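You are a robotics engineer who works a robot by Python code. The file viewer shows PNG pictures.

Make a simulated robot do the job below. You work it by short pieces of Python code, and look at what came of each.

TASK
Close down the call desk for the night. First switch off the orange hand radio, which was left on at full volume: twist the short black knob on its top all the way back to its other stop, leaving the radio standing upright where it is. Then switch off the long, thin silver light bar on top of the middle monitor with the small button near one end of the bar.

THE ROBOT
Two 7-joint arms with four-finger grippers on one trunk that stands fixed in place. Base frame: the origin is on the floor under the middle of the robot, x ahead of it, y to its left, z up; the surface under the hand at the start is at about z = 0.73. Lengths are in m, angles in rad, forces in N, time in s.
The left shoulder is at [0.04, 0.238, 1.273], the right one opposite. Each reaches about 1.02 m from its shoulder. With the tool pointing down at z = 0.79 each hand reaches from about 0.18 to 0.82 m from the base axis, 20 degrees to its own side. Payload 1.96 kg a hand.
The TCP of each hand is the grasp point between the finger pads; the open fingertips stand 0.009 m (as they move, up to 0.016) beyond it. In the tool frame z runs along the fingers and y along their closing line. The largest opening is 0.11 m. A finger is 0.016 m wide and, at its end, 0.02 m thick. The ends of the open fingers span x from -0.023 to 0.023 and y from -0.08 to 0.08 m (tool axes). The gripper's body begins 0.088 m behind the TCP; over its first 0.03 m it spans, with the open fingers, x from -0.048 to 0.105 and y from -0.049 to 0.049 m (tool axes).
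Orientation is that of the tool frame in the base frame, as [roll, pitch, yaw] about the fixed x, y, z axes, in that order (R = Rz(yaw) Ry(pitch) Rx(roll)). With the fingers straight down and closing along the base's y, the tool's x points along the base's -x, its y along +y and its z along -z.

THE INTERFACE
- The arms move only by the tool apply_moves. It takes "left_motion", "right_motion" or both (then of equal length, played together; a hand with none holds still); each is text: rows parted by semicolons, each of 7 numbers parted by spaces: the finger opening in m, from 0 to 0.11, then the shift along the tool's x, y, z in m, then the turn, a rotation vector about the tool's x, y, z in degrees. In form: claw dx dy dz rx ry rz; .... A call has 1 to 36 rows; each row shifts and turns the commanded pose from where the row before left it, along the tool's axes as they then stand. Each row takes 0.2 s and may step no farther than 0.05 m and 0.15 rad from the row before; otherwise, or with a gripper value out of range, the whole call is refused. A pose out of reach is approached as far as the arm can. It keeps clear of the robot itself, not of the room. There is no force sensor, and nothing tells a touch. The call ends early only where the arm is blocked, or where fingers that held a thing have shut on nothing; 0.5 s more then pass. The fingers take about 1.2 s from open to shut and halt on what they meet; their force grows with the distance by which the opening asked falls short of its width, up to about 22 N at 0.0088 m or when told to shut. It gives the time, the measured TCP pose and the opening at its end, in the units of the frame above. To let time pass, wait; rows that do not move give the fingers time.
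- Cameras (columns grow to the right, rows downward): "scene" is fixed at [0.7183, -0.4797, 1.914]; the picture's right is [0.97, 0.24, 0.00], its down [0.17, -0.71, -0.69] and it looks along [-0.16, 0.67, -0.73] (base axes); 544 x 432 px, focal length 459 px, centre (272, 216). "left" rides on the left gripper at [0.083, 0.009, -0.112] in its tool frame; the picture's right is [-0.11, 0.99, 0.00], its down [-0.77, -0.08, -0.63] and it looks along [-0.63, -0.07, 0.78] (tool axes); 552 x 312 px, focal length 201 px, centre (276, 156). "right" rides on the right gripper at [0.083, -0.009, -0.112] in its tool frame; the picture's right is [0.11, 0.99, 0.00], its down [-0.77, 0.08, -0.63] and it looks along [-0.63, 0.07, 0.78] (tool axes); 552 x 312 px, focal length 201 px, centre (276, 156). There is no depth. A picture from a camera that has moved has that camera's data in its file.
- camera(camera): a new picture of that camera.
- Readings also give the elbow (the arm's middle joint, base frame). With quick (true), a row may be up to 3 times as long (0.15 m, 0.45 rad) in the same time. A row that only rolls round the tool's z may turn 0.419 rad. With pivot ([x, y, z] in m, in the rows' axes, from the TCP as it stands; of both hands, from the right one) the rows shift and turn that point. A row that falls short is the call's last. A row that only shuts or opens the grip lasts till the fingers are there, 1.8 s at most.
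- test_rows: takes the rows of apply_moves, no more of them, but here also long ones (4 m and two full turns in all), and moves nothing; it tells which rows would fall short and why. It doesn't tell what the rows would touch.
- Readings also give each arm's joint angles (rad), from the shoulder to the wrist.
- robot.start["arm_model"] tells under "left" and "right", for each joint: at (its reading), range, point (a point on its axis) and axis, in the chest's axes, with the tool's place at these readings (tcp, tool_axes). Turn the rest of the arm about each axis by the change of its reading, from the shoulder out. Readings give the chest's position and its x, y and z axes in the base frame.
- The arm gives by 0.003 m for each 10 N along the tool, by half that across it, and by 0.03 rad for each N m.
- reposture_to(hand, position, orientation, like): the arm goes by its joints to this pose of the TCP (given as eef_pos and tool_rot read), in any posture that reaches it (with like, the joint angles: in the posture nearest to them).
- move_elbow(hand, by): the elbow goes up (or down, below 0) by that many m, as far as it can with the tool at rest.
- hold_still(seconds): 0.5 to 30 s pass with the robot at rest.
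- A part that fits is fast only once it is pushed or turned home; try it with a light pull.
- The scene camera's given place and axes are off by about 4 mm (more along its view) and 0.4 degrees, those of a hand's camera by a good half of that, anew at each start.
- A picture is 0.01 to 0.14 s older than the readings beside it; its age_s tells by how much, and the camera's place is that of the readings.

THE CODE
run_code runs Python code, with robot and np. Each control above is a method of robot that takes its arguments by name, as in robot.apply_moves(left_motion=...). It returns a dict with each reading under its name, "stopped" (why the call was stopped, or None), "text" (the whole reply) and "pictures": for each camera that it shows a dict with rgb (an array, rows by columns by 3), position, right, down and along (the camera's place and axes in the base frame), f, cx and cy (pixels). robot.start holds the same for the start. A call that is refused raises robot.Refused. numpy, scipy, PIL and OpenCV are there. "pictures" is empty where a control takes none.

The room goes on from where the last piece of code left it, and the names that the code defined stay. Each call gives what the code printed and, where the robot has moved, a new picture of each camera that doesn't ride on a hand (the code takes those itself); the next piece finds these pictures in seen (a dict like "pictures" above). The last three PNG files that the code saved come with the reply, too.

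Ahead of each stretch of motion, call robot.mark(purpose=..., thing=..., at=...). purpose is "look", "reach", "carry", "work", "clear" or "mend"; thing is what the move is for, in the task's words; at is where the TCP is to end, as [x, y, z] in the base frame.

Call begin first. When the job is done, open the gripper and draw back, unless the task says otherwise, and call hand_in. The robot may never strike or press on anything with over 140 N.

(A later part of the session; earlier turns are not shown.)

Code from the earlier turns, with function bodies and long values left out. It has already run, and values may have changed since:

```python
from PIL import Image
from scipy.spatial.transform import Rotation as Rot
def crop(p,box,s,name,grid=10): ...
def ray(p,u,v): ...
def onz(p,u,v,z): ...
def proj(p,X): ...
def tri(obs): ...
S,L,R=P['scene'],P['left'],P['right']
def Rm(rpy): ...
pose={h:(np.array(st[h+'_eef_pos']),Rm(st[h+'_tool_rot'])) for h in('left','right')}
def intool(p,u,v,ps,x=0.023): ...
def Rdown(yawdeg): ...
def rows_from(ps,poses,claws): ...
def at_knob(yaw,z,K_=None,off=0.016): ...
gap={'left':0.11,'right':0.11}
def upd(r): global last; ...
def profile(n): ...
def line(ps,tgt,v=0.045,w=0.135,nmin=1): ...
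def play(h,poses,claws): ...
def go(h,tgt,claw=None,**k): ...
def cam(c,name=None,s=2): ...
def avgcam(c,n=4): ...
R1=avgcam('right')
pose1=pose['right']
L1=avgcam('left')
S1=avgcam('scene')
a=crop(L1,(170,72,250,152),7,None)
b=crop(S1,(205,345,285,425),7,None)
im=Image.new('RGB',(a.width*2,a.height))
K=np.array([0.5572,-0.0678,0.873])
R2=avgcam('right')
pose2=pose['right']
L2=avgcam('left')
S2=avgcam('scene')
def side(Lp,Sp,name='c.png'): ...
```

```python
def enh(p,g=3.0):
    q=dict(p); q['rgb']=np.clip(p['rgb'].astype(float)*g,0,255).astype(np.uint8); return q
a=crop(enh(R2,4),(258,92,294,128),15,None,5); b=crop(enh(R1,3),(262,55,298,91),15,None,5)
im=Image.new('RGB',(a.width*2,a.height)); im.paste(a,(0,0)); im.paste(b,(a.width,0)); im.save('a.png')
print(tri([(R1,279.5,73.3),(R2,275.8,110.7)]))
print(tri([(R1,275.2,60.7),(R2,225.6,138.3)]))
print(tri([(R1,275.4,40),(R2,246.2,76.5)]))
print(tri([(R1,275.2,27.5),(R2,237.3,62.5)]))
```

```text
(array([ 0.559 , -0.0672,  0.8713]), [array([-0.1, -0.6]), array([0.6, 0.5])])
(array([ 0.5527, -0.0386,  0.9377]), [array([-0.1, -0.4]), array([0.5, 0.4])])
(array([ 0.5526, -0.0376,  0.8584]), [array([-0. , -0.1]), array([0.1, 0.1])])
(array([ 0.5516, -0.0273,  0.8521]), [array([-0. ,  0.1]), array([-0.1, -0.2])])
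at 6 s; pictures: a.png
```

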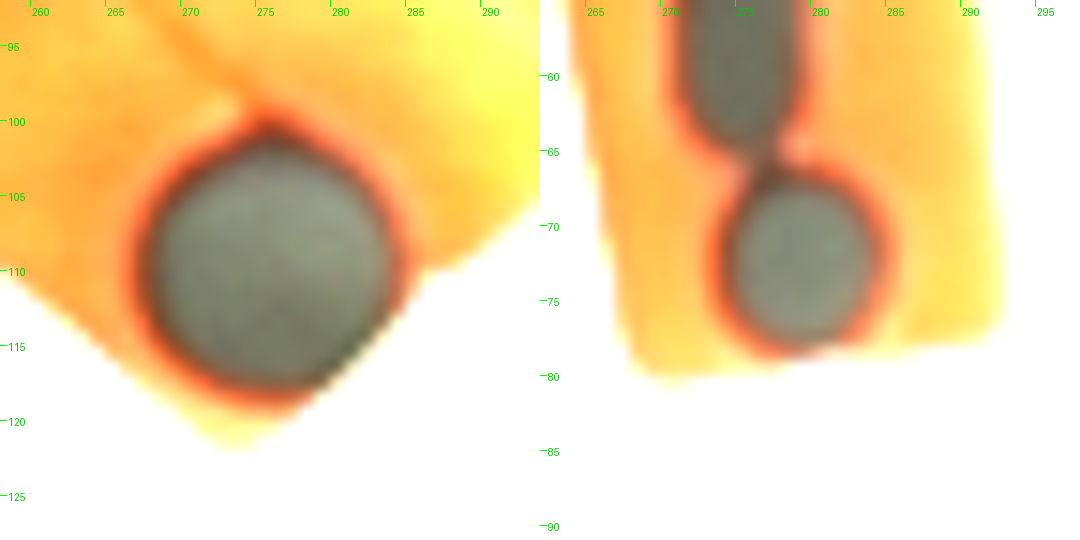

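```python
from scipy.optimize import least_squares
def corr(p,e):
    B=np.c_[p['right'],p['down'],p['along']]; B2=B@Rot.from_rotvec(e[3:]).as_matrix()
    q=dict(p); q['position']=p['position']+B@e[:3]; q['right'],q['down'],q['along']=B2.T; return q
obs={'knob':[('s',S,245.2,389.4),('l',L,213,99.8),('r',R,272,91.9),('r',R1,279.4,72.3),('r',R2,275.9,110.2)],
'tip':[('s',S,244.6,363.2),('l',L,216.1,105.9),('r',R,280.4,99.3),('r',R1,275.2,60.9),('r',R2,225.6,138.3)],
'base':[('s',S,246.1,379),('l',L,221,96.8),('r',R,280,91),('r',R1,275.4,40),('r',R2,246.2,76.5)]}
names=list(obs)
def res(x):
    E={'s':x[0:6],'l':x[6:12],'r':x[12:18]}; out=[]
    out+=list(x[0:3]/.003)+list(x[3:6]/.005)+list(x[6:9]/.0015)+list(x[9:12]/.003)+list(x[12:15]/.0015)+list(x[15:18]/.003)
    for i,n in enumerate(names):
        X=x[18+3*i:21+3*i]
        for c,p,u,v in obs[n]: out+=list((proj(corr(p,E[c]),X)-[u,v])/0.5)
    q=corr(R1,E['r'])
    for a,b,xx in [((256,121),(300.5,127),.015),((254.5,155),(293.5,160),-.015),((232,107),(325,115),.023)]:
        out.append((intool(q,*a,pose1,xx)[1]+intool(q,*b,pose1,xx)[1])/2/0.0005)
    return np.array(out)
x0=np.r_[np.zeros(18),K,[.552,-.038,.94],[.552,-.038,.858]]
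sol=least_squares(res,x0,x_scale=1e-3); print(sol.cost,sol.x.reshape(-1,3)); print(np.sqrt(np.diag(np.linalg.inv(sol.jac.T@sol.jac)))[18:])
ER=sol.x[12:18];EL=sol.x[6:12];ES=sol.x[:6]
for uv,x in [((232,107),.023),((256,121),.015),((325,115),.023),((300.5,127),.015),((254.5,155),-.015),((293.5,160),-.015)]:
    print(uv,intool(corr(R1,ER),*uv,pose1,x))
print(pose2[1].T@(sol.x[18:21]-pose2[0]),pose2[1].T@(sol.x[24:27]-pose2[0]))
```

```text
8.921834253118805 [[ 0.001   0.0001  0.0001]
 [ 0.0003  0.0029 -0.0009]
 [ 0.0001 -0.001  -0.0003]
 [ 0.0033  0.      0.001 ]
 [-0.0018 -0.001  -0.0015]
 [ 0.0018  0.0034  0.001 ]
 [ 0.5579 -0.0662  0.8664]
 [ 0.5513 -0.0369  0.9362]
 [ 0.5514 -0.0362  0.8541]]
[0.0005 0.0006 0.0023 0.0005 0.0006 0.0018 0.0005 0.0006 0.0025]
(232, 107) [ 0.023  -0.0313  0.011 ]
(256, 121) [ 0.015  -0.0149  0.0095]
(325, 115) [0.023  0.0321 0.0125]
(300.5, 127) [0.015  0.0159 0.007 ]
(254.5, 155) [-0.015  -0.0147  0.0094]
(293.5, 160) [-0.015   0.0159  0.0071]
[ 0.0174 -0.0007  0.0302] [ 0.0362 -0.0249  0.0425]
at 6 s; pictures: none, as the robot has not moved
```

```python
K=np.array([0.5579,-0.0665,0.867])
r=go('right',at_knob(48,0.8715),0.026,v=0.015)
R3=avgcam('right'); pose3=pose['right']; print(at_knob(48,0.8715)[0])
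crop(R3,(200,50,340,195),7,'a.png')
L3=avgcam('left'); S3=avgcam('scene'); side(L3,S3)
crop(enh(R3,4),(255,105,300,150),15,'b.png',5)
for i in range(3): print(proj(corr(R3,ER),sol.x[18+3*i:21+3*i]))
```

```text
t 6.3 stopped None [0.547, -0.079, 0.8724] [-179.9    0.    48.3] 0.0284 [1.161, 0.45, -1.454, 1.756, -2.559, 1.909, -0.173] []
[ 0.5472 -0.0784  0.8715]
[278.246  124.9471]
[216.4538 176.5303]
[244.0213  88.4928]
at 6 s; pictures: scene, a.png, c.png, b.png
```

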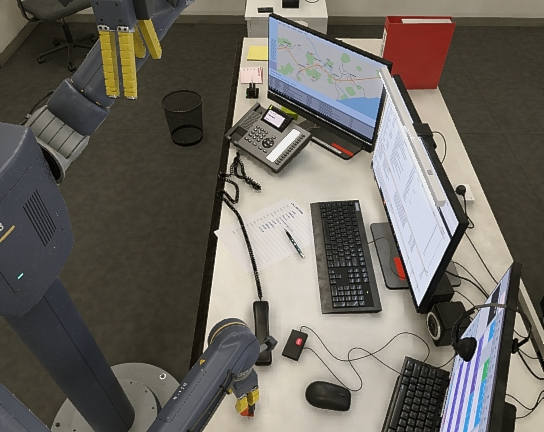

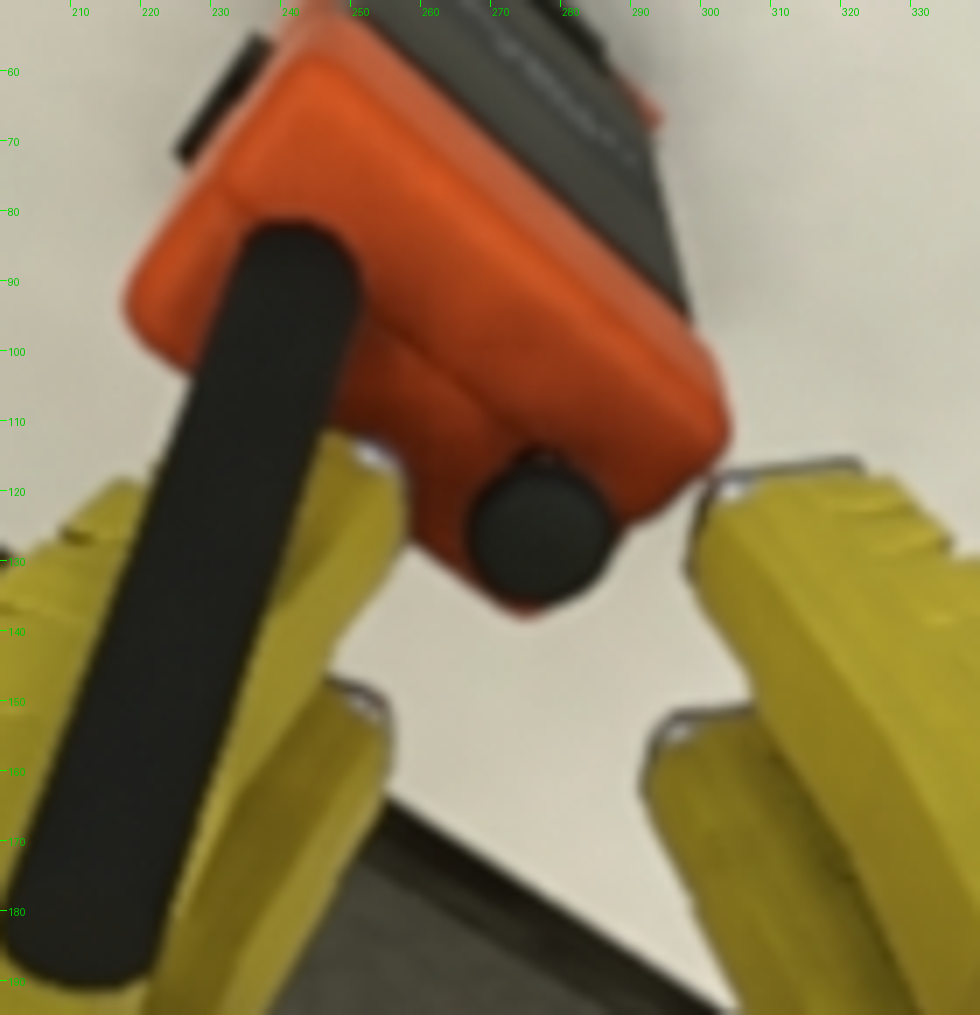

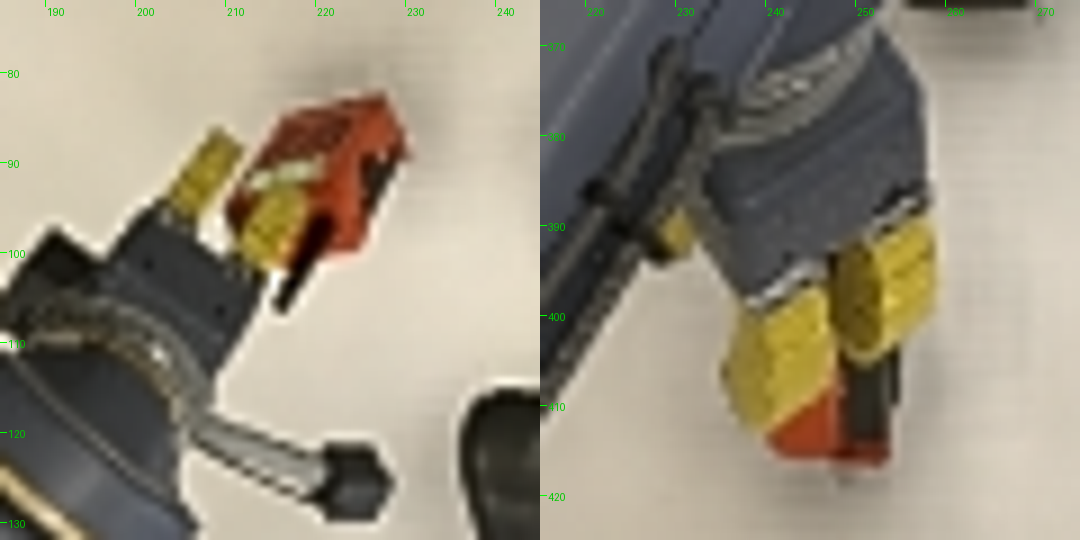

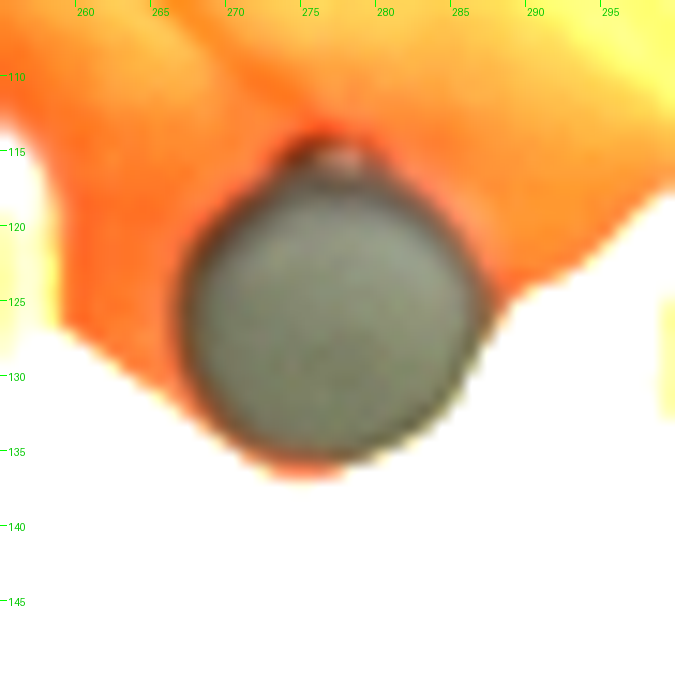

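```python
obs['knob'].append(('r',R3,277.2,126.3)); obs['tip'].append(('r',R3,212.5,180.5)); obs['base'].append(('r',R3,242.5,89.8))
sol=least_squares(res,sol.x,x_scale=1e-3); print(sol.cost,sol.x.reshape(-1,3))
print(pose3[1].T@(sol.x[18:21]-pose3[0]),pose3[1].T@(sol.x[21:24]-pose3[0]),pose3[1].T@(sol.x[24:27]-pose3[0]))
r=play('right',[pose['right']],[0.008])
R4=avgcam('right'); pose4=pose['right']
crop(R4,(200,20,340,195),6,'a.png')
L4=avgcam('left'); S4=avgcam('scene'); side(L4,S4)
```

```text
27.790881797699388 [[ 0.0011 -0.0001  0.0003]
 [ 0.0013  0.0029 -0.0005]
 [-0.0002 -0.0006 -0.0002]
 [ 0.0019 -0.0008  0.0004]
 [-0.0013  0.0003 -0.0004]
 [ 0.0023  0.0025 -0.0005]
 [ 0.5579 -0.0662  0.8705]
 [ 0.552  -0.0372  0.9396]
 [ 0.5515 -0.0368  0.8591]]
[ 0.0168 -0.0004  0.0019] [ 0.0345 -0.0242 -0.0672] [ 0.0345 -0.0247  0.0133]
t 7.3 stopped None [0.5473, -0.0813, 0.8707] [-179.9   -0.2   47.7] 0.0126 [1.157, 0.45, -1.452, 1.754, -2.562, 1.908, -0.166] []
at 7 s; pictures: scene, a.png, c.png
```

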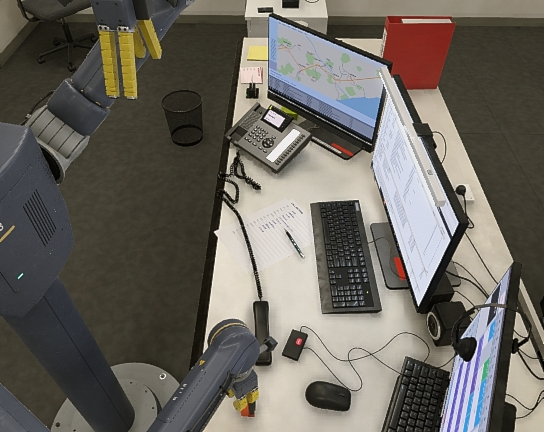

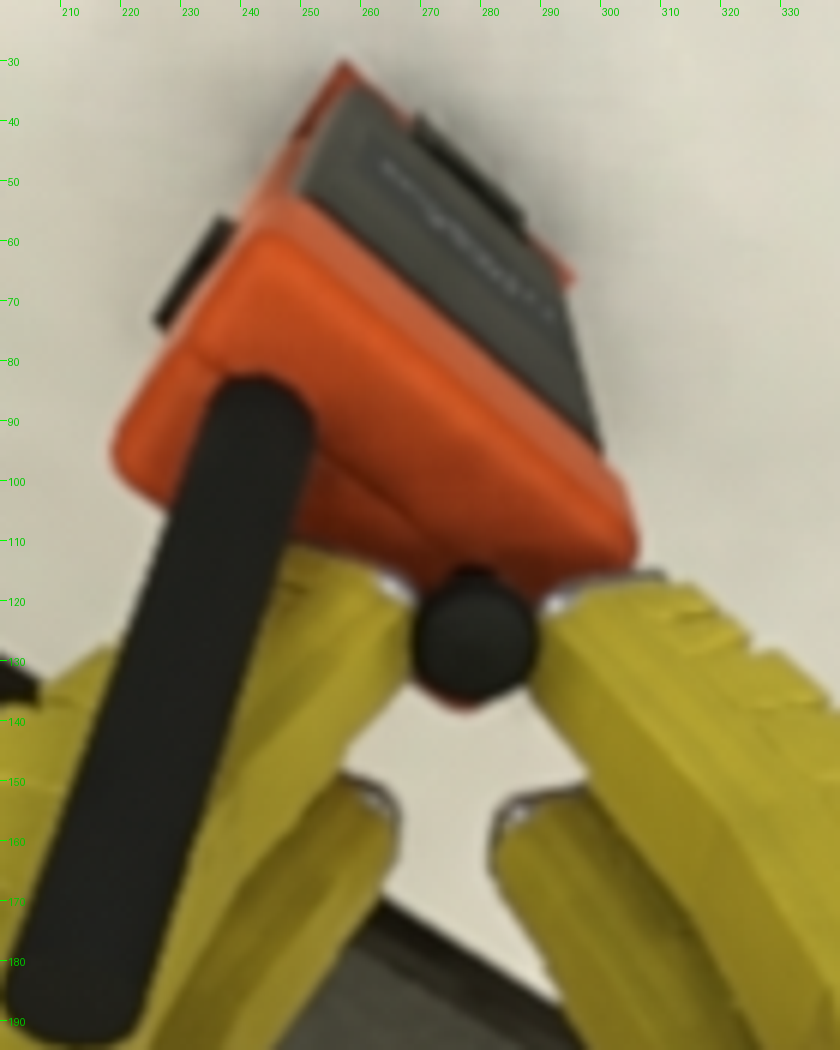

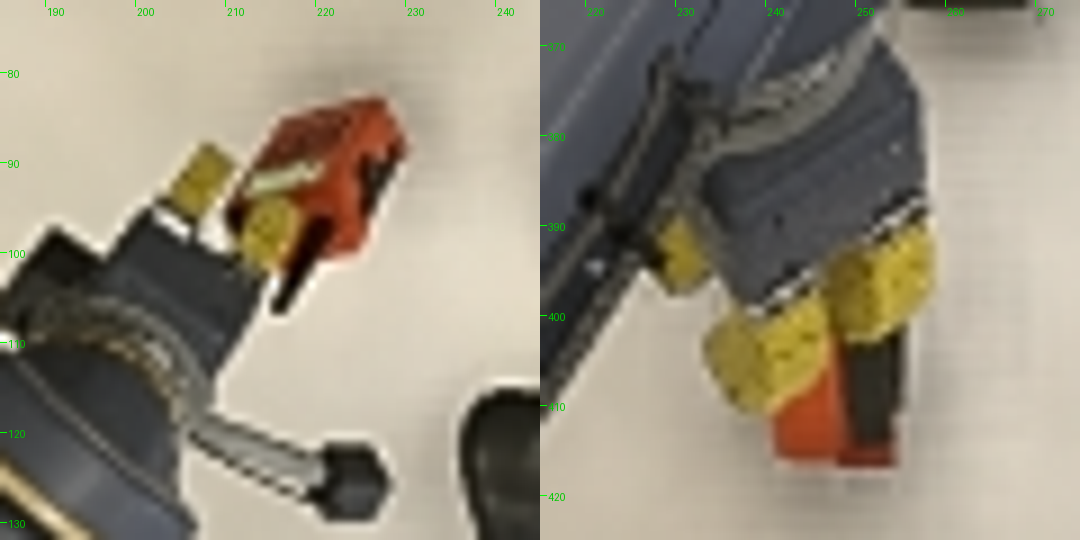

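```python
from scipy.ndimage import map_coordinates
ER=sol.x[12:18]
def ant_angle(p,ps):
    q=corr(p,ER); dark=(p['rgb'].max(2)<62).astype(float); sc=[]; phis=np.arange(-80,80,0.5)
    for ph in phis:
        pts=[]
        for z in np.linspace(0.008,-0.03,12):
            for dy in np.linspace(-0.005,0.005,7):
                t=np.array([0.0166+0.0302*np.cos(np.radians(ph)),0.0302*np.sin(np.radians(ph))+dy,z]); pts.append(ps[0]+ps[1]@t)
        w=np.array(pts)-q['position']; dd=w@q['along']
        sc.append(map_coordinates(dark,[q['cy']+q['f']*(w@q['down'])/dd,q['cx']+q['f']*(w@q['right'])/dd],order=1).mean())
    sc=np.array(sc); m=sc>sc.max()-0.08
    ph=phis[m].mean(); yaw=np.degrees(np.arctan2(ps[1][1,0],ps[1][0,0]))%360
    return ph,yaw-ph,sc.max()
print(ant_angle(R3,pose3),ant_angle(R4,pose4))
def twist(degs,claw):
    rows='; '.join('%.4f 0 0 0 0 0 %.3f'%(claw,-d) for d in degs)
    r=robot.apply_moves(right_motion=rows,pivot=[0.0165,0,0]); upd(r); gap['right']=claw
    p=avgcam('right',2); a=ant_angle(p,pose['right'])
    print('t',r['time'],r['stopped'],'pivot',pose['right'][0]+pose['right'][1][:,0]*.0165,np.degrees(r['right_tool_rot']).round(1),r['right_finger_gap'],'ant',np.round(a,2))
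    return p,a
robot.mark(purpose='work',thing='black knob of the orange hand radio',at=[float(x) for x in at_knob(157,0.871)[0]])
R5,a=twist([4,6,4],0.008)
crop(R5,(200,20,340,195),6,'a.png')
side(avgcam('left'),avgcam('scene'))
```

```text
(np.float64(-66.25), np.float64(114.5503421295284), np.float64(0.9630274453649428)) (np.float64(-67.25), np.float64(114.9200885548845), np.float64(0.9841030781522648))
t 8.2 None pivot [ 0.5579 -0.0669  0.8704] [-179.9    0.    61.8] 0.0126 ant [-42.75 104.51   0.95]
at 8 s; pictures: scene, a.png, c.png
```

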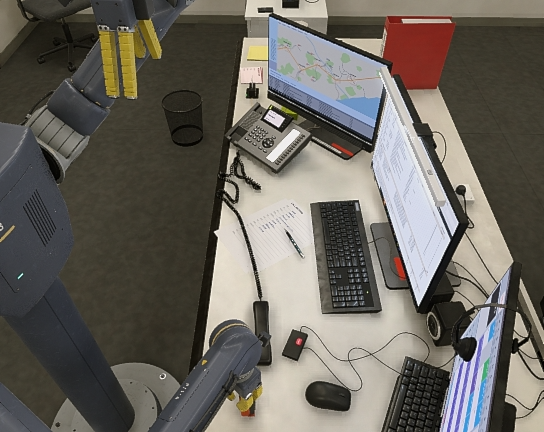

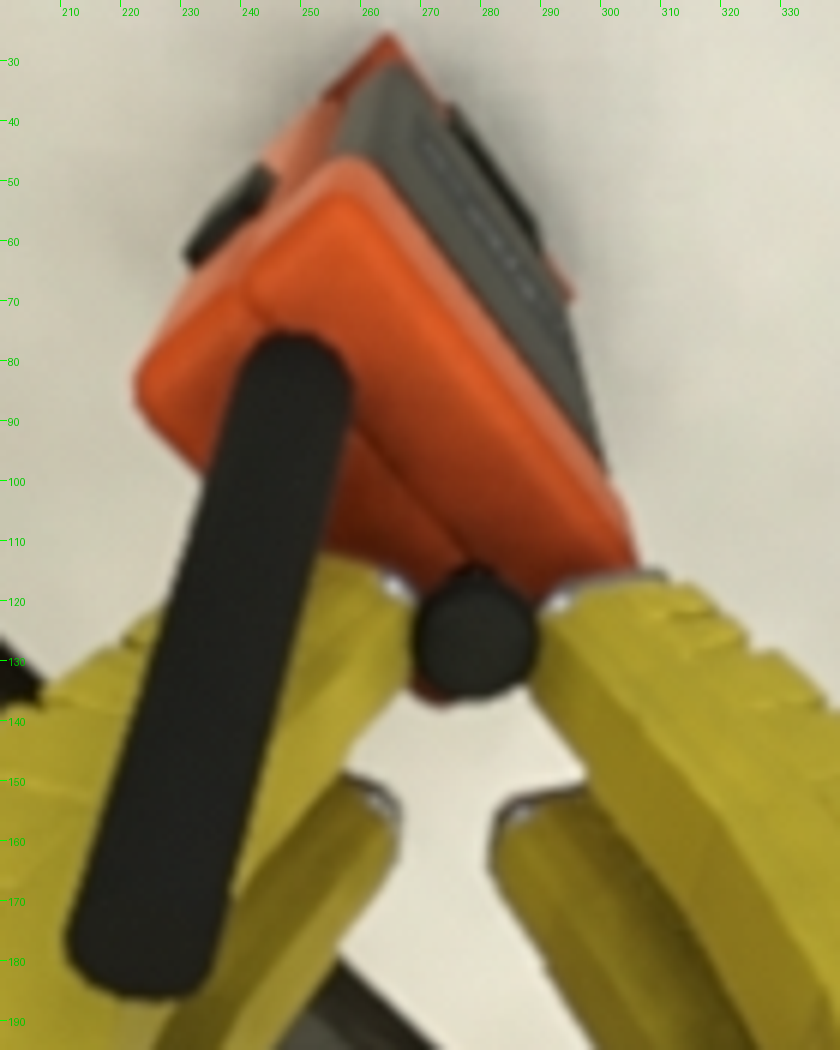

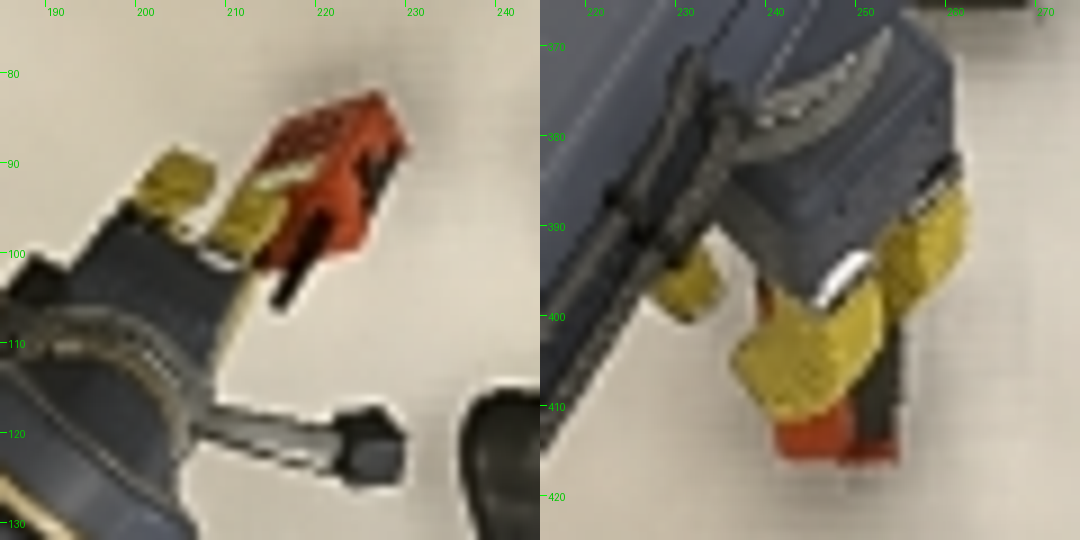

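```python
import cv2
from scipy.ndimage import gaussian_filter
from scipy.optimize import minimize
def masks(p):
    a=p['rgb'].astype(float); r_,g_,b_=a[...,0],a[...,1],a[...,2]
    yellow=(g_>0.7*r_)&(b_<0.55*g_)
    obj=((r_>1.35*g_)|(a.max(2)<115))
    valid=~cv2.dilate(yellow.astype(np.uint8),np.ones((3,3),np.uint8)).astype(bool)
    valid[108:]=False; valid[:,:195]=False; valid[:,365:]=False
    return obj,valid
def hull(p,ps,x):
    psi,dx,dy=x; q=corr(p,ER); k=ps[0]+ps[1][:,0]*0.0166+np.array([dx,dy,0])*1e-3
    u=np.array([np.cos(np.radians(psi)),np.sin(np.radians(psi)),0]); w=np.array([-u[1],u[0],0])
    pts=[]
    for a_ in(-0.0135+.003,0.0435-.003):
        for b_ in(-0.0165+.003,0.0165-.003):
            for t in np.linspace(0,2*np.pi,8,endpoint=False):
                for z in(0.735,0.856):
                    X=k+u*(a_+.003*np.cos(t))+w*(b_-0.0015+.003*np.sin(t)); X[2]=z; pts.append(X)
    W=np.array(pts)-q['position']; dd=W@q['along']
    uv=np.c_[q['cx']+q['f']*(W@q['right'])/dd,q['cy']+q['f']*(W@q['down'])/dd]-0.5
    return cv2.convexHull((uv*16).astype(np.int32))
def radio_yaw(p,ps,show=False):
    obj,valid=masks(p); o=obj.astype(float)
    def cost(x):
        m=np.zeros(obj.shape,np.uint8); cv2.fillConvexPoly(m,hull(p,ps,x),255,cv2.LINE_AA,4)
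        return (((m/255.-o)**2)[valid]).sum()+3*(x[1]**2+x[2]**2)
    g=min(np.arange(70,140,2.),key=lambda a:cost([a,0,0]))
    s=minimize(cost,[g,0,0],method='Nelder-Mead',options=dict(initial_simplex=[[g,0,0],[g+3,0,0],[g,1.5,0],[g,0,1.5]],xatol=.05,fatol=.2))
    if show:
        im=p['rgb'].copy(); cv2.polylines(im,[hull(p,ps,s.x)],True,(0,255,0),1,cv2.LINE_AA,4); crop(dict(rgb=im),(195,0,365,150),5,show)
    return np.r_[s.x,s.fun]
pose5=pose['right']
for p,ps in[(R1,pose1),(R2,pose2),(R3,pose3),(R4,pose4),(R5,pose5)]: print(radio_yaw(p,ps,'a.png'))
```

```text
[101.6622   1.2353  -1.5795 948.2807]
[ 98.1272  -2.5893  -1.7309 447.2264]
[ 98.8176  -3.2887  -2.3706 283.0457]
[ 99.0068  -1.1358  -1.2997 250.5381]
[102.5374  -1.3759  -2.9896 234.3492]
at 8 s; pictures: a.png
```

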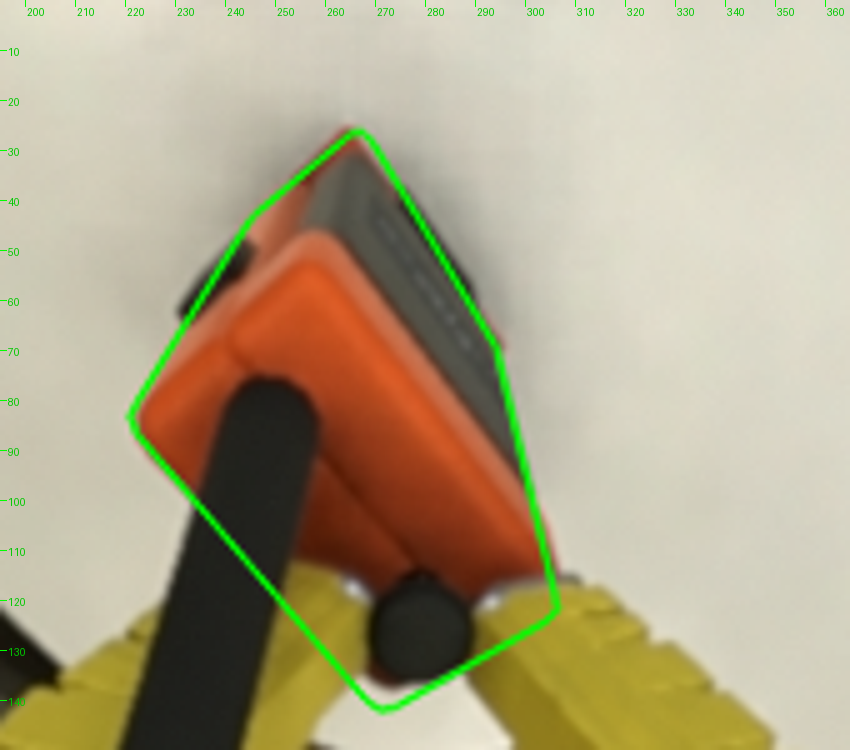

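```python
def rect(p,z=0.857,half=0.065,res_=0.0004,c=(0.554,-0.053),E=None):
    q=corr(p,ER if E is None else E); g=np.arange(-half,half,res_); X,Y=np.meshgrid(c[0]+g,c[1]-g)
    W=np.stack([X,Y,np.full_like(X,z)],-1)-q['position']; dd=W@q['along']
    U=q['cx']+q['f']*(W@q['right'])/dd-.5; V=q['cy']+q['f']*(W@q['down'])/dd-.5
    return cv2.remap(p['rgb'],U.astype(np.float32),V.astype(np.float32),cv2.INTER_CUBIC,borderMode=cv2.BORDER_REPLICATE),X,Y,q
def edge_yaw(p):
    im,X,Y,q=rect(p); a=im.astype(float); r_,g_,b_=a[...,0],a[...,1],a[...,2]
    red=(r_>1.35*g_)&(r_>70); yellow=(g_>0.7*r_)&(b_<0.55*g_); desk=(b_>130)&(r_<1.2*g_)
    dil=lambda m,k: cv2.dilate(m.astype(np.uint8),np.ones((k,k),np.uint8))>0
    m=dil(red,9)&dil(desk,9)&~dil(yellow,11)
    gx=gaussian_filter(g_,2.5,order=(0,1)); gy=-gaussian_filter(g_,2.5,order=(1,0))
    ang=np.degrees(np.arctan2(gy,gx))[m]; w=np.hypot(gx,gy)[m]**2
    ps=np.arange(85,130,0.25); sc=[(w*np.exp(-.5*(((ang-s+45)%90-45)/2.)**2)).sum() for s in ps]
    return ps[np.argmax(sc)]
for p in(R1,R2,R3,R4,R5): print(edge_yaw(p))
for p,a,b in[(R4,(257.4,29.7),(296.3,66.3)),(R5,(264.7,25),(296,69))]:
    A=onz(corr(p,ER),*a,.735);B=onz(corr(p,ER),*b,.735);print(A,B,np.degrees(np.arctan2(*(A-B)[1::-1])))
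Image.fromarray(np.hstack([rect(p)[0] for p in(R1,R3,R4,R5)])).save('a.png')
```

```text
102.25
103.0
104.25
106.25
107.0
[ 0.5652 -0.0233  0.735 ] [ 0.5789 -0.0783  0.735 ] 103.94724522022175
[ 0.562  -0.0222  0.735 ] [ 0.5785 -0.0762  0.735 ] 106.99114808652176
at 8 s; pictures: a.png
```

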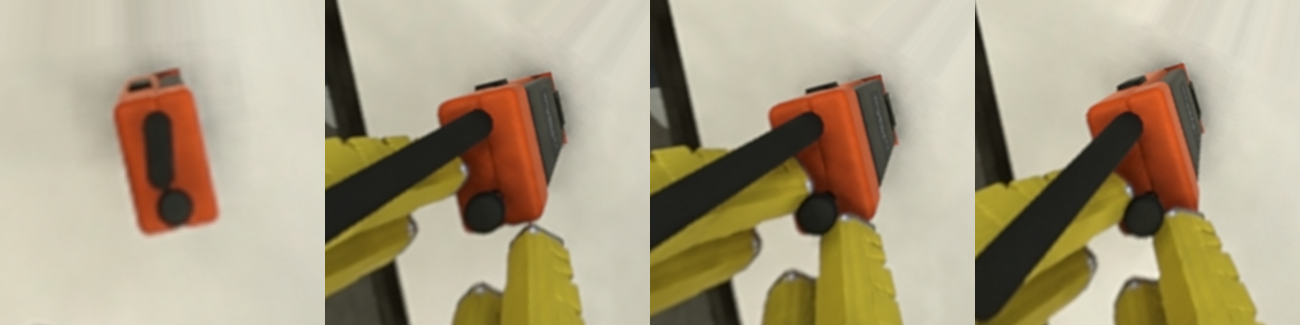

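```python
hist=[R5]
def yaw_now(): return np.degrees(np.arctan2(pose['right'][1][1,0],pose['right'][1][0,0]))%360
for i in range(2):
    p,a=twist([5,7,5],0.008); hist.append(p); e=edge_yaw(p); print(e,radio_yaw(p,pose['right']))
    if e>110.5: break
Image.fromarray(np.hstack([rect(p)[0] for p in hist[-4:]])).save('a.png')
side(avgcam('left'),avgcam('scene'))
```

```text
t 9.2 None pivot [ 0.5588 -0.066   0.8716] [-179.9    0.2   78.8] 0.0126 ant [-30.75 109.53   0.86]
114.0 [110.4301   0.1964  -6.0992 301.0477]
at 9 s; pictures: scene, a.png, c.png
```

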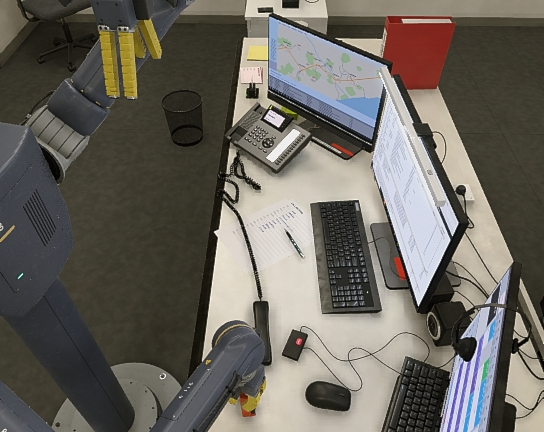

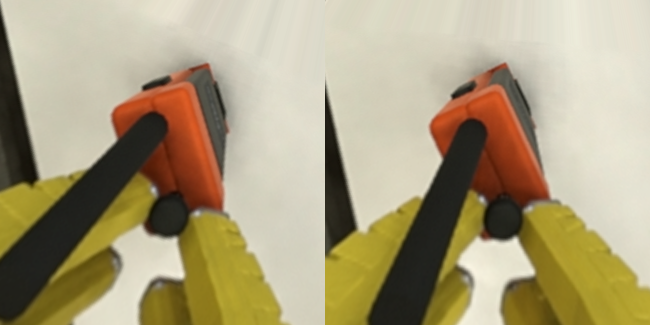

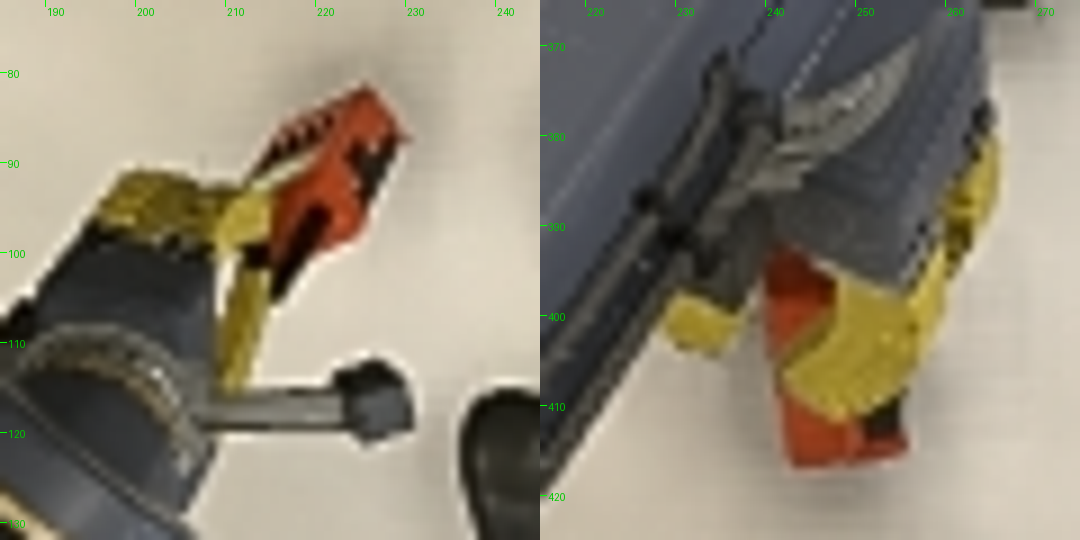

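```python
R6=hist[-1]; pose6=pose['right']; EL=sol.x[6:12]; ES=sol.x[:6]
a=crop(S,(235,290,315,375),7,None); b=crop(L,(235,60,305,120),7,None); c=crop(R,(290,70,350,120),7,None)
im=Image.new('RGB',(a.width+b.width,b.height+c.height)); im.paste(a,(0,0)); im.paste(b,(a.width,0)); im.paste(c,(a.width,b.height)); im.save('a.png')
a=crop(R5,(215,15,315,125),6,None); b=crop(R6,(215,15,315,125),6,None)
im=Image.new('RGB',(a.width*2,a.height)); im.paste(a,(0,0)); im.paste(b,(a.width,0)); im.save('b.png')
L6=avgcam('left'); crop(L6,(60,40,300,200),5,'c.png',20)
```

```text
at 9 s; pictures: a.png, b.png, c.png
```

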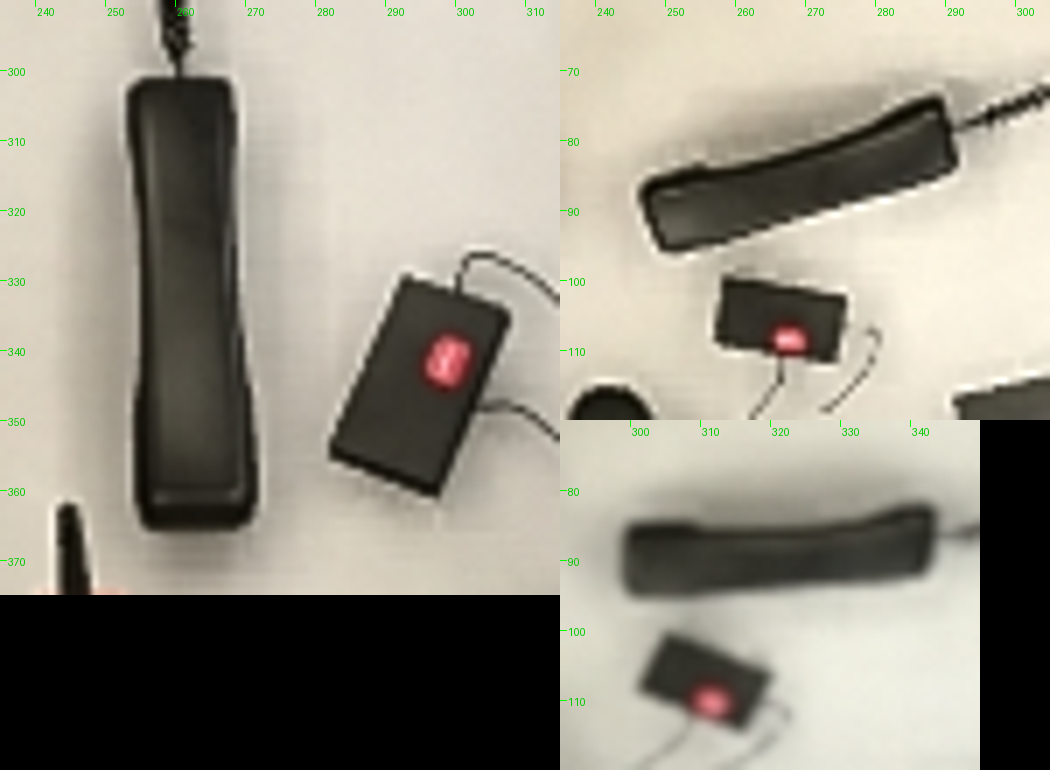

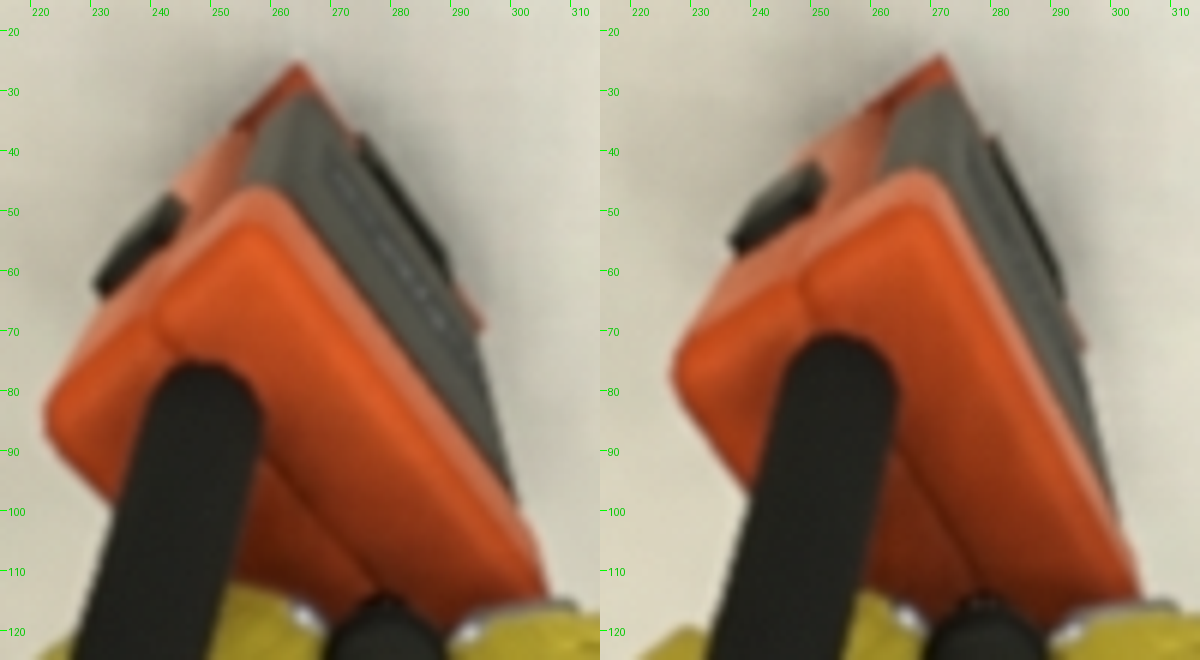

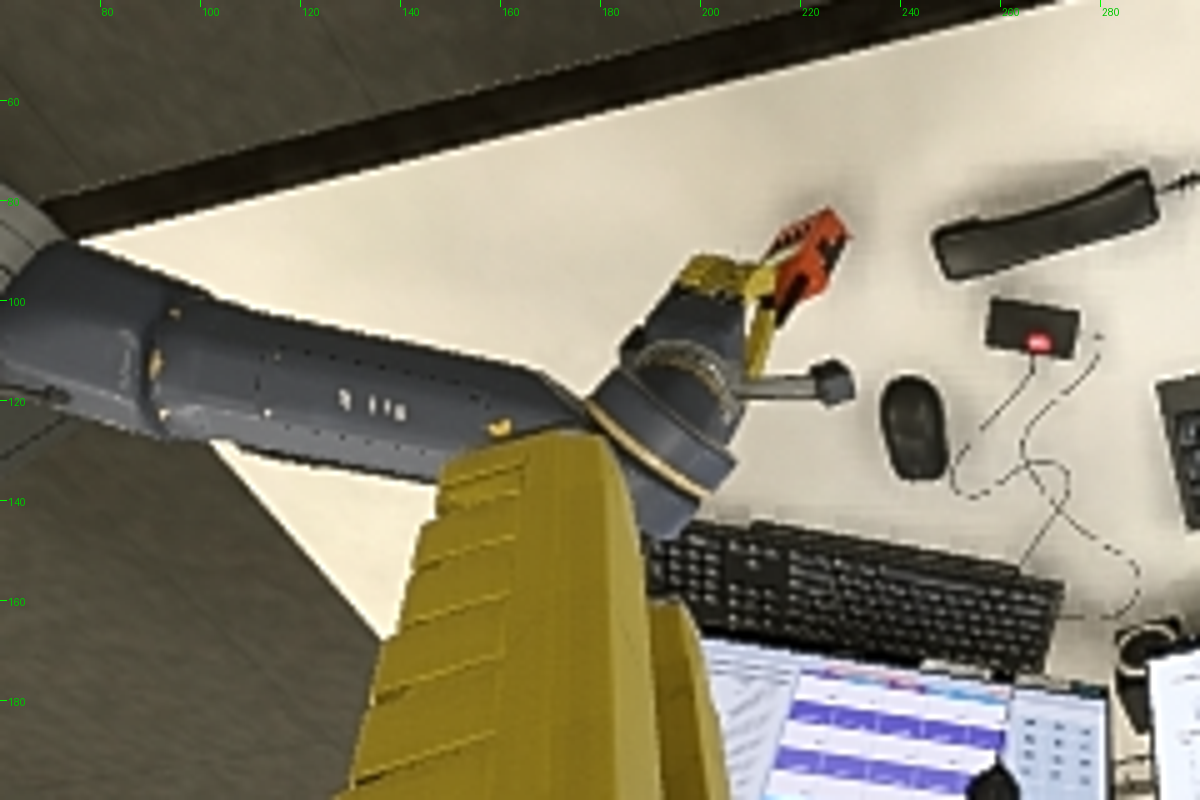

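```python
Sc,Lc,Rc=corr(S,ES),corr(L,EL),corr(R,ER)
print('hs near back top',tri([(Sc,269.5,361),(Lc,249.3,95.6),(Rc,299.3,95)]))
print('hs near front top',tri([(Sc,256,361.5),(Lc,246.8,88),(Rc,299,87.3)]))
print('hs far back',tri([(Sc,268,301),(Lc,292,84),(Rc,343,91.8)]))
print('hs cord',tri([(Sc,260.5,300.5),(Lc,291.2,78.3),(Rc,343.7,86.5)]))
print('red',tri([(Sc,298.8,341.3),(Lc,267.7,108.5),(Rc,311.5,110.3)]))
print('radio bottom corner',tri([(corr(R1,ER),285.6,15),(corr(R2,ER),259.7,26.5),(Lc,230.8,89.5)]))
q=corr(R6,ER); k=pose6[0]+pose6[1][:,0]*.0166; psi=np.radians(114); u=np.array([np.cos(psi),np.sin(psi),0]); w=np.array([-u[1],u[0],0])
def onplane(q,uv,n,d):
    o,dr=ray(q,*uv); X=o+dr*(d-(o-k)@n)/(dr@n); return np.array([(X-k)@u,(X-k)@w,X[2]])
for uv in [(226.5,76),(268,44),(272,23.5),(296,73)]:
    X=onz(q,*uv,0.855 if uv[0]<270 else .735); print(uv,(X-k)@u,(X-k)@w)
for uv in [(236,55),(249,45),(241,47),(251,41.5)]: print('ptt',onplane(q,uv,u,0.0465))
def side_pose(az,tilt,z,along=0.022,back=0.0,kk=None,woff=-0.0025):
    kk=k if kk is None else kk
    a=np.radians(az);t=np.radians(tilt); u=np.array([np.cos(a),np.sin(a),0]); w=np.array([-u[1],u[0],0]); zz=np.array([0,0,1.])
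    Z=-u*np.cos(t)-zz*np.sin(t); Y=w; X=np.cross(Y,Z)
    p=np.array([kk[0],kk[1],z])+u*along+w*woff-Z*back
    return p,np.c_[X,Y,Z]
print(side_pose(114,20,0.80))
r=robot.test_rows(left_motion=rows_from(pose['left'],[side_pose(114,20,.80,back=0.09),side_pose(114,20,.80),side_pose(103,20,.80)],[0.06]*3)); print(r['text'])
```

```text
hs near back top (array([0.5837, 0.061 , 0.7674]), [array([-0.3,  0.7]), array([-0.2,  0.2]), array([0.6, 0.1])])
hs near front top (array([0.5504, 0.0513, 0.7672]), [array([0.1, 0.8]), array([-0.6,  0.2]), array([ 1. , -0.1])])
hs far back (array([0.533 , 0.2458, 0.7587]), [array([-0.4,  0.7]), array([-0. , -0.1]), array([0.4, 0.5])])
hs cord (array([0.5106, 0.241 , 0.7577]), [array([-0.7,  1.2]), array([-0.1,  0.1]), array([0.8, 0.6])])
red (array([0.647 , 0.1402, 0.758 ]), [array([-0.3,  0.8]), array([-0.1, -0.1]), array([0.5, 0.4])])
radio bottom corner (array([ 0.5656, -0.0221,  0.7427]), [array([ 0. , -0.1]), array([-0.3, -1.2]), array([-0.3, -0.1])])
(226.5, 76) 0.037550878329382954 0.01462830727268136
(268, 44) 0.04026952574238932 -0.016852856941494198
(272, 23.5) 0.03801582941201677 -0.016170104526719613
(296, 73) -0.01886345399257184 -0.01667865620938759
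ptt [ 0.0465 -0.0029  0.8749]
ptt [ 0.0465 -0.0099  0.8694]
ptt [ 0.0465 -0.0028  0.8558]
ptt [ 0.0465 -0.0101  0.8607]
(array([ 0.5522, -0.0448,  0.8   ]), array([[ 0.1391, -0.9135,  0.3822],
       [-0.3125, -0.4067, -0.8585],
       [ 0.9397,  0.    , -0.342 ]]))
every row is in reach
at 9 s; pictures: scene
```

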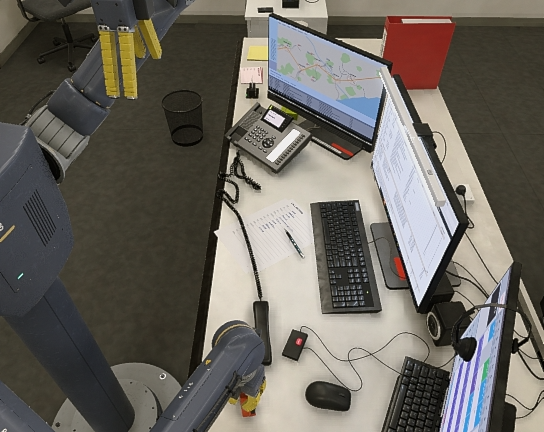

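```python
def bez(ps,ctrl,tgt,v=0.045,w=0.135,rot_end=0.85):
    Pc=[ps[0]]+list(ctrl)+[tgt[0]]; from math import comb
    n_=len(Pc)-1; t=np.linspace(0,1,400); C=sum(comb(n_,i)*((1-t)**(n_-i)*t**i)[:,None]*Pc[i] for i in range(n_+1))
    s=np.r_[0,np.cumsum(np.linalg.norm(np.diff(C,axis=0),axis=1))]; D=s[-1]; s/=D
    rv=Rot.from_matrix(ps[1].T@tgt[1]).as_rotvec(); A=np.linalg.norm(rv)/rot_end; n=2
    while True:
        f=profile(n); m=np.diff(np.r_[0,f]).max()
        if m*D<=v and m*A<=w: break
        n+=1
    return [(np.array([np.interp(x,s,C[:,j]) for j in range(3)]),ps[1]@Rot.from_rotvec(rv*min(1,x/rot_end)).as_matrix()) for x in f],f
def handpts(ps,g):
    pts=[]
    for z in np.linspace(0.012,-0.088,8):
        yo=np.interp(z,[-0.088,0.012],[0.048,g/2+.022])
        pts+=[(x,s*yo,z) for x in(-.023,.023) for s in(-1,1)]
    pts+=[(x,y,z) for x in(-.048,0,.03) for y in(-.049,0,.049) for z in(-.088,-.13)]
    pts+=[(x,y,z) for x,z in[(0.0734,-.12),(.0926,-.104),(.086,-.1355),(.105,-.12),(.06,-.15)] for y in(-.022,.022)]
    pts+=[(.058*np.cos(a),.058*np.sin(a),z) for a in np.linspace(0,6.28,12) for z in(-.17,-.2,-.23,-.27)]
    return ps[0]+np.array(pts)@ps[1].T
from scipy.spatial.distance import cdist
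pre=side_pose(114,20,.806,back=0.06,woff=-0.001); grip=side_pose(114,20,.806,woff=-0.001)
path,f=bez(pose['left'],[side_pose(114,20,.806,back=0.24)[0]],pre)
cl=[0.11+x*(0.06-0.11) for x in f]
for ps,c in zip(path+[grip],cl+[.06]):
    H=handpts(ps,c); print(ps[0],round(cdist(H,handpts(pose['right'],.013)).min(),3),H[:,2].min().round(3))
print(robot.test_rows(left_motion=rows_from(pose['left'],path,cl))['text'])
lp=path+[grip,side_pose(103,20,.806)]+[side_pose(103,20,.806)]*2
rp=[pose['right']]*(len(path)+1)+[at_knob(100,.871),at_knob(157,.871),at_knob(48,.871)]
print(robot.test_rows(left_motion=rows_from(pose['left'],lp,cl+[.06,.03,.03,.03]),right_motion=rows_from(pose['right'],rp,[.008]*len(rp)))['text'])
```

```text
[0.3213 0.1784 1.4941] 0.405 1.48
[0.3258 0.1778 1.4748] 0.388 1.458
[0.3325 0.1767 1.4458] 0.363 1.425
[0.3416 0.175  1.4073] 0.33 1.381
[0.3508 0.1728 1.3688] 0.298 1.338
[0.3601 0.1703 1.3304] 0.267 1.295
[0.3696 0.1673 1.292 ] 0.238 1.254
[0.3792 0.1638 1.2538] 0.213 1.213
[0.389  0.1597 1.2156] 0.192 1.174
[0.399  0.1549 1.1776] 0.172 1.135
[0.4092 0.1495 1.1397] 0.156 1.097
[0.4197 0.1431 1.102 ] 0.149 1.06
[0.4305 0.1357 1.0646] 0.139 1.024
[0.4417 0.1271 1.0276] 0.116 0.99
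[0.4532 0.1169 0.9911] 0.092 0.956
[0.4652 0.1049 0.9553] 0.08 0.923
[0.4779 0.0904 0.9207] 0.085 0.892
[0.4913 0.0726 0.8879] 0.095 0.862
[0.5055 0.0504 0.8584] 0.09 0.833
[0.5166 0.03   0.8399] 0.071 0.814
[0.5241 0.0145 0.8303] 0.058 0.805
[0.5279 0.0061 0.8265] 0.051 0.801
[ 0.5508 -0.0454  0.806 ] 0.038 0.78
every row is in reach
every row is in reach
at 9 s; pictures: scene
```

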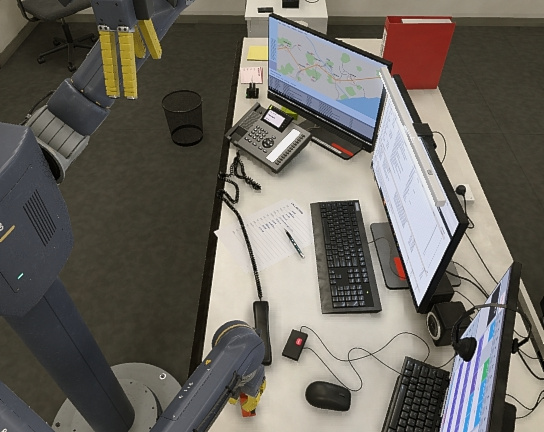

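```python
robot.mark(purpose='reach',thing='body of the orange hand radio, to steady it',at=[float(x) for x in grip[0]])
r=play('left',path,cl); print(pre[0], r['left_elbow'], r['right_eef_pos'])
L7=avgcam('left'); poseL7=pose['left']; R7=avgcam('right')
def flip(p,name,box=None,s=2):
    im=crop(p,box or (0,0,552,312),s,None,0).rotate(180); im.save(name)
crop(L7,(0,0,552,312),2,'a.png',50); crop(L7,(215,90,340,312),5,'b.png'); crop(R7,(0,0,552,312),2,'c.png',50)
```

```text
t 14.0 stopped None [0.5294, 0.0061, 0.8269] [179.5 -70.1 -65.7] 0.0615 [0.461, 0.606, -1.018, 1.798, -1.988, 0.438, -0.712] []
[0.5279 0.0061 0.8265] [0.2217, 0.4677, 0.9402] [0.5555, -0.0821, 0.8717]
at 14 s; pictures: scene, a.png, b.png, c.png
```

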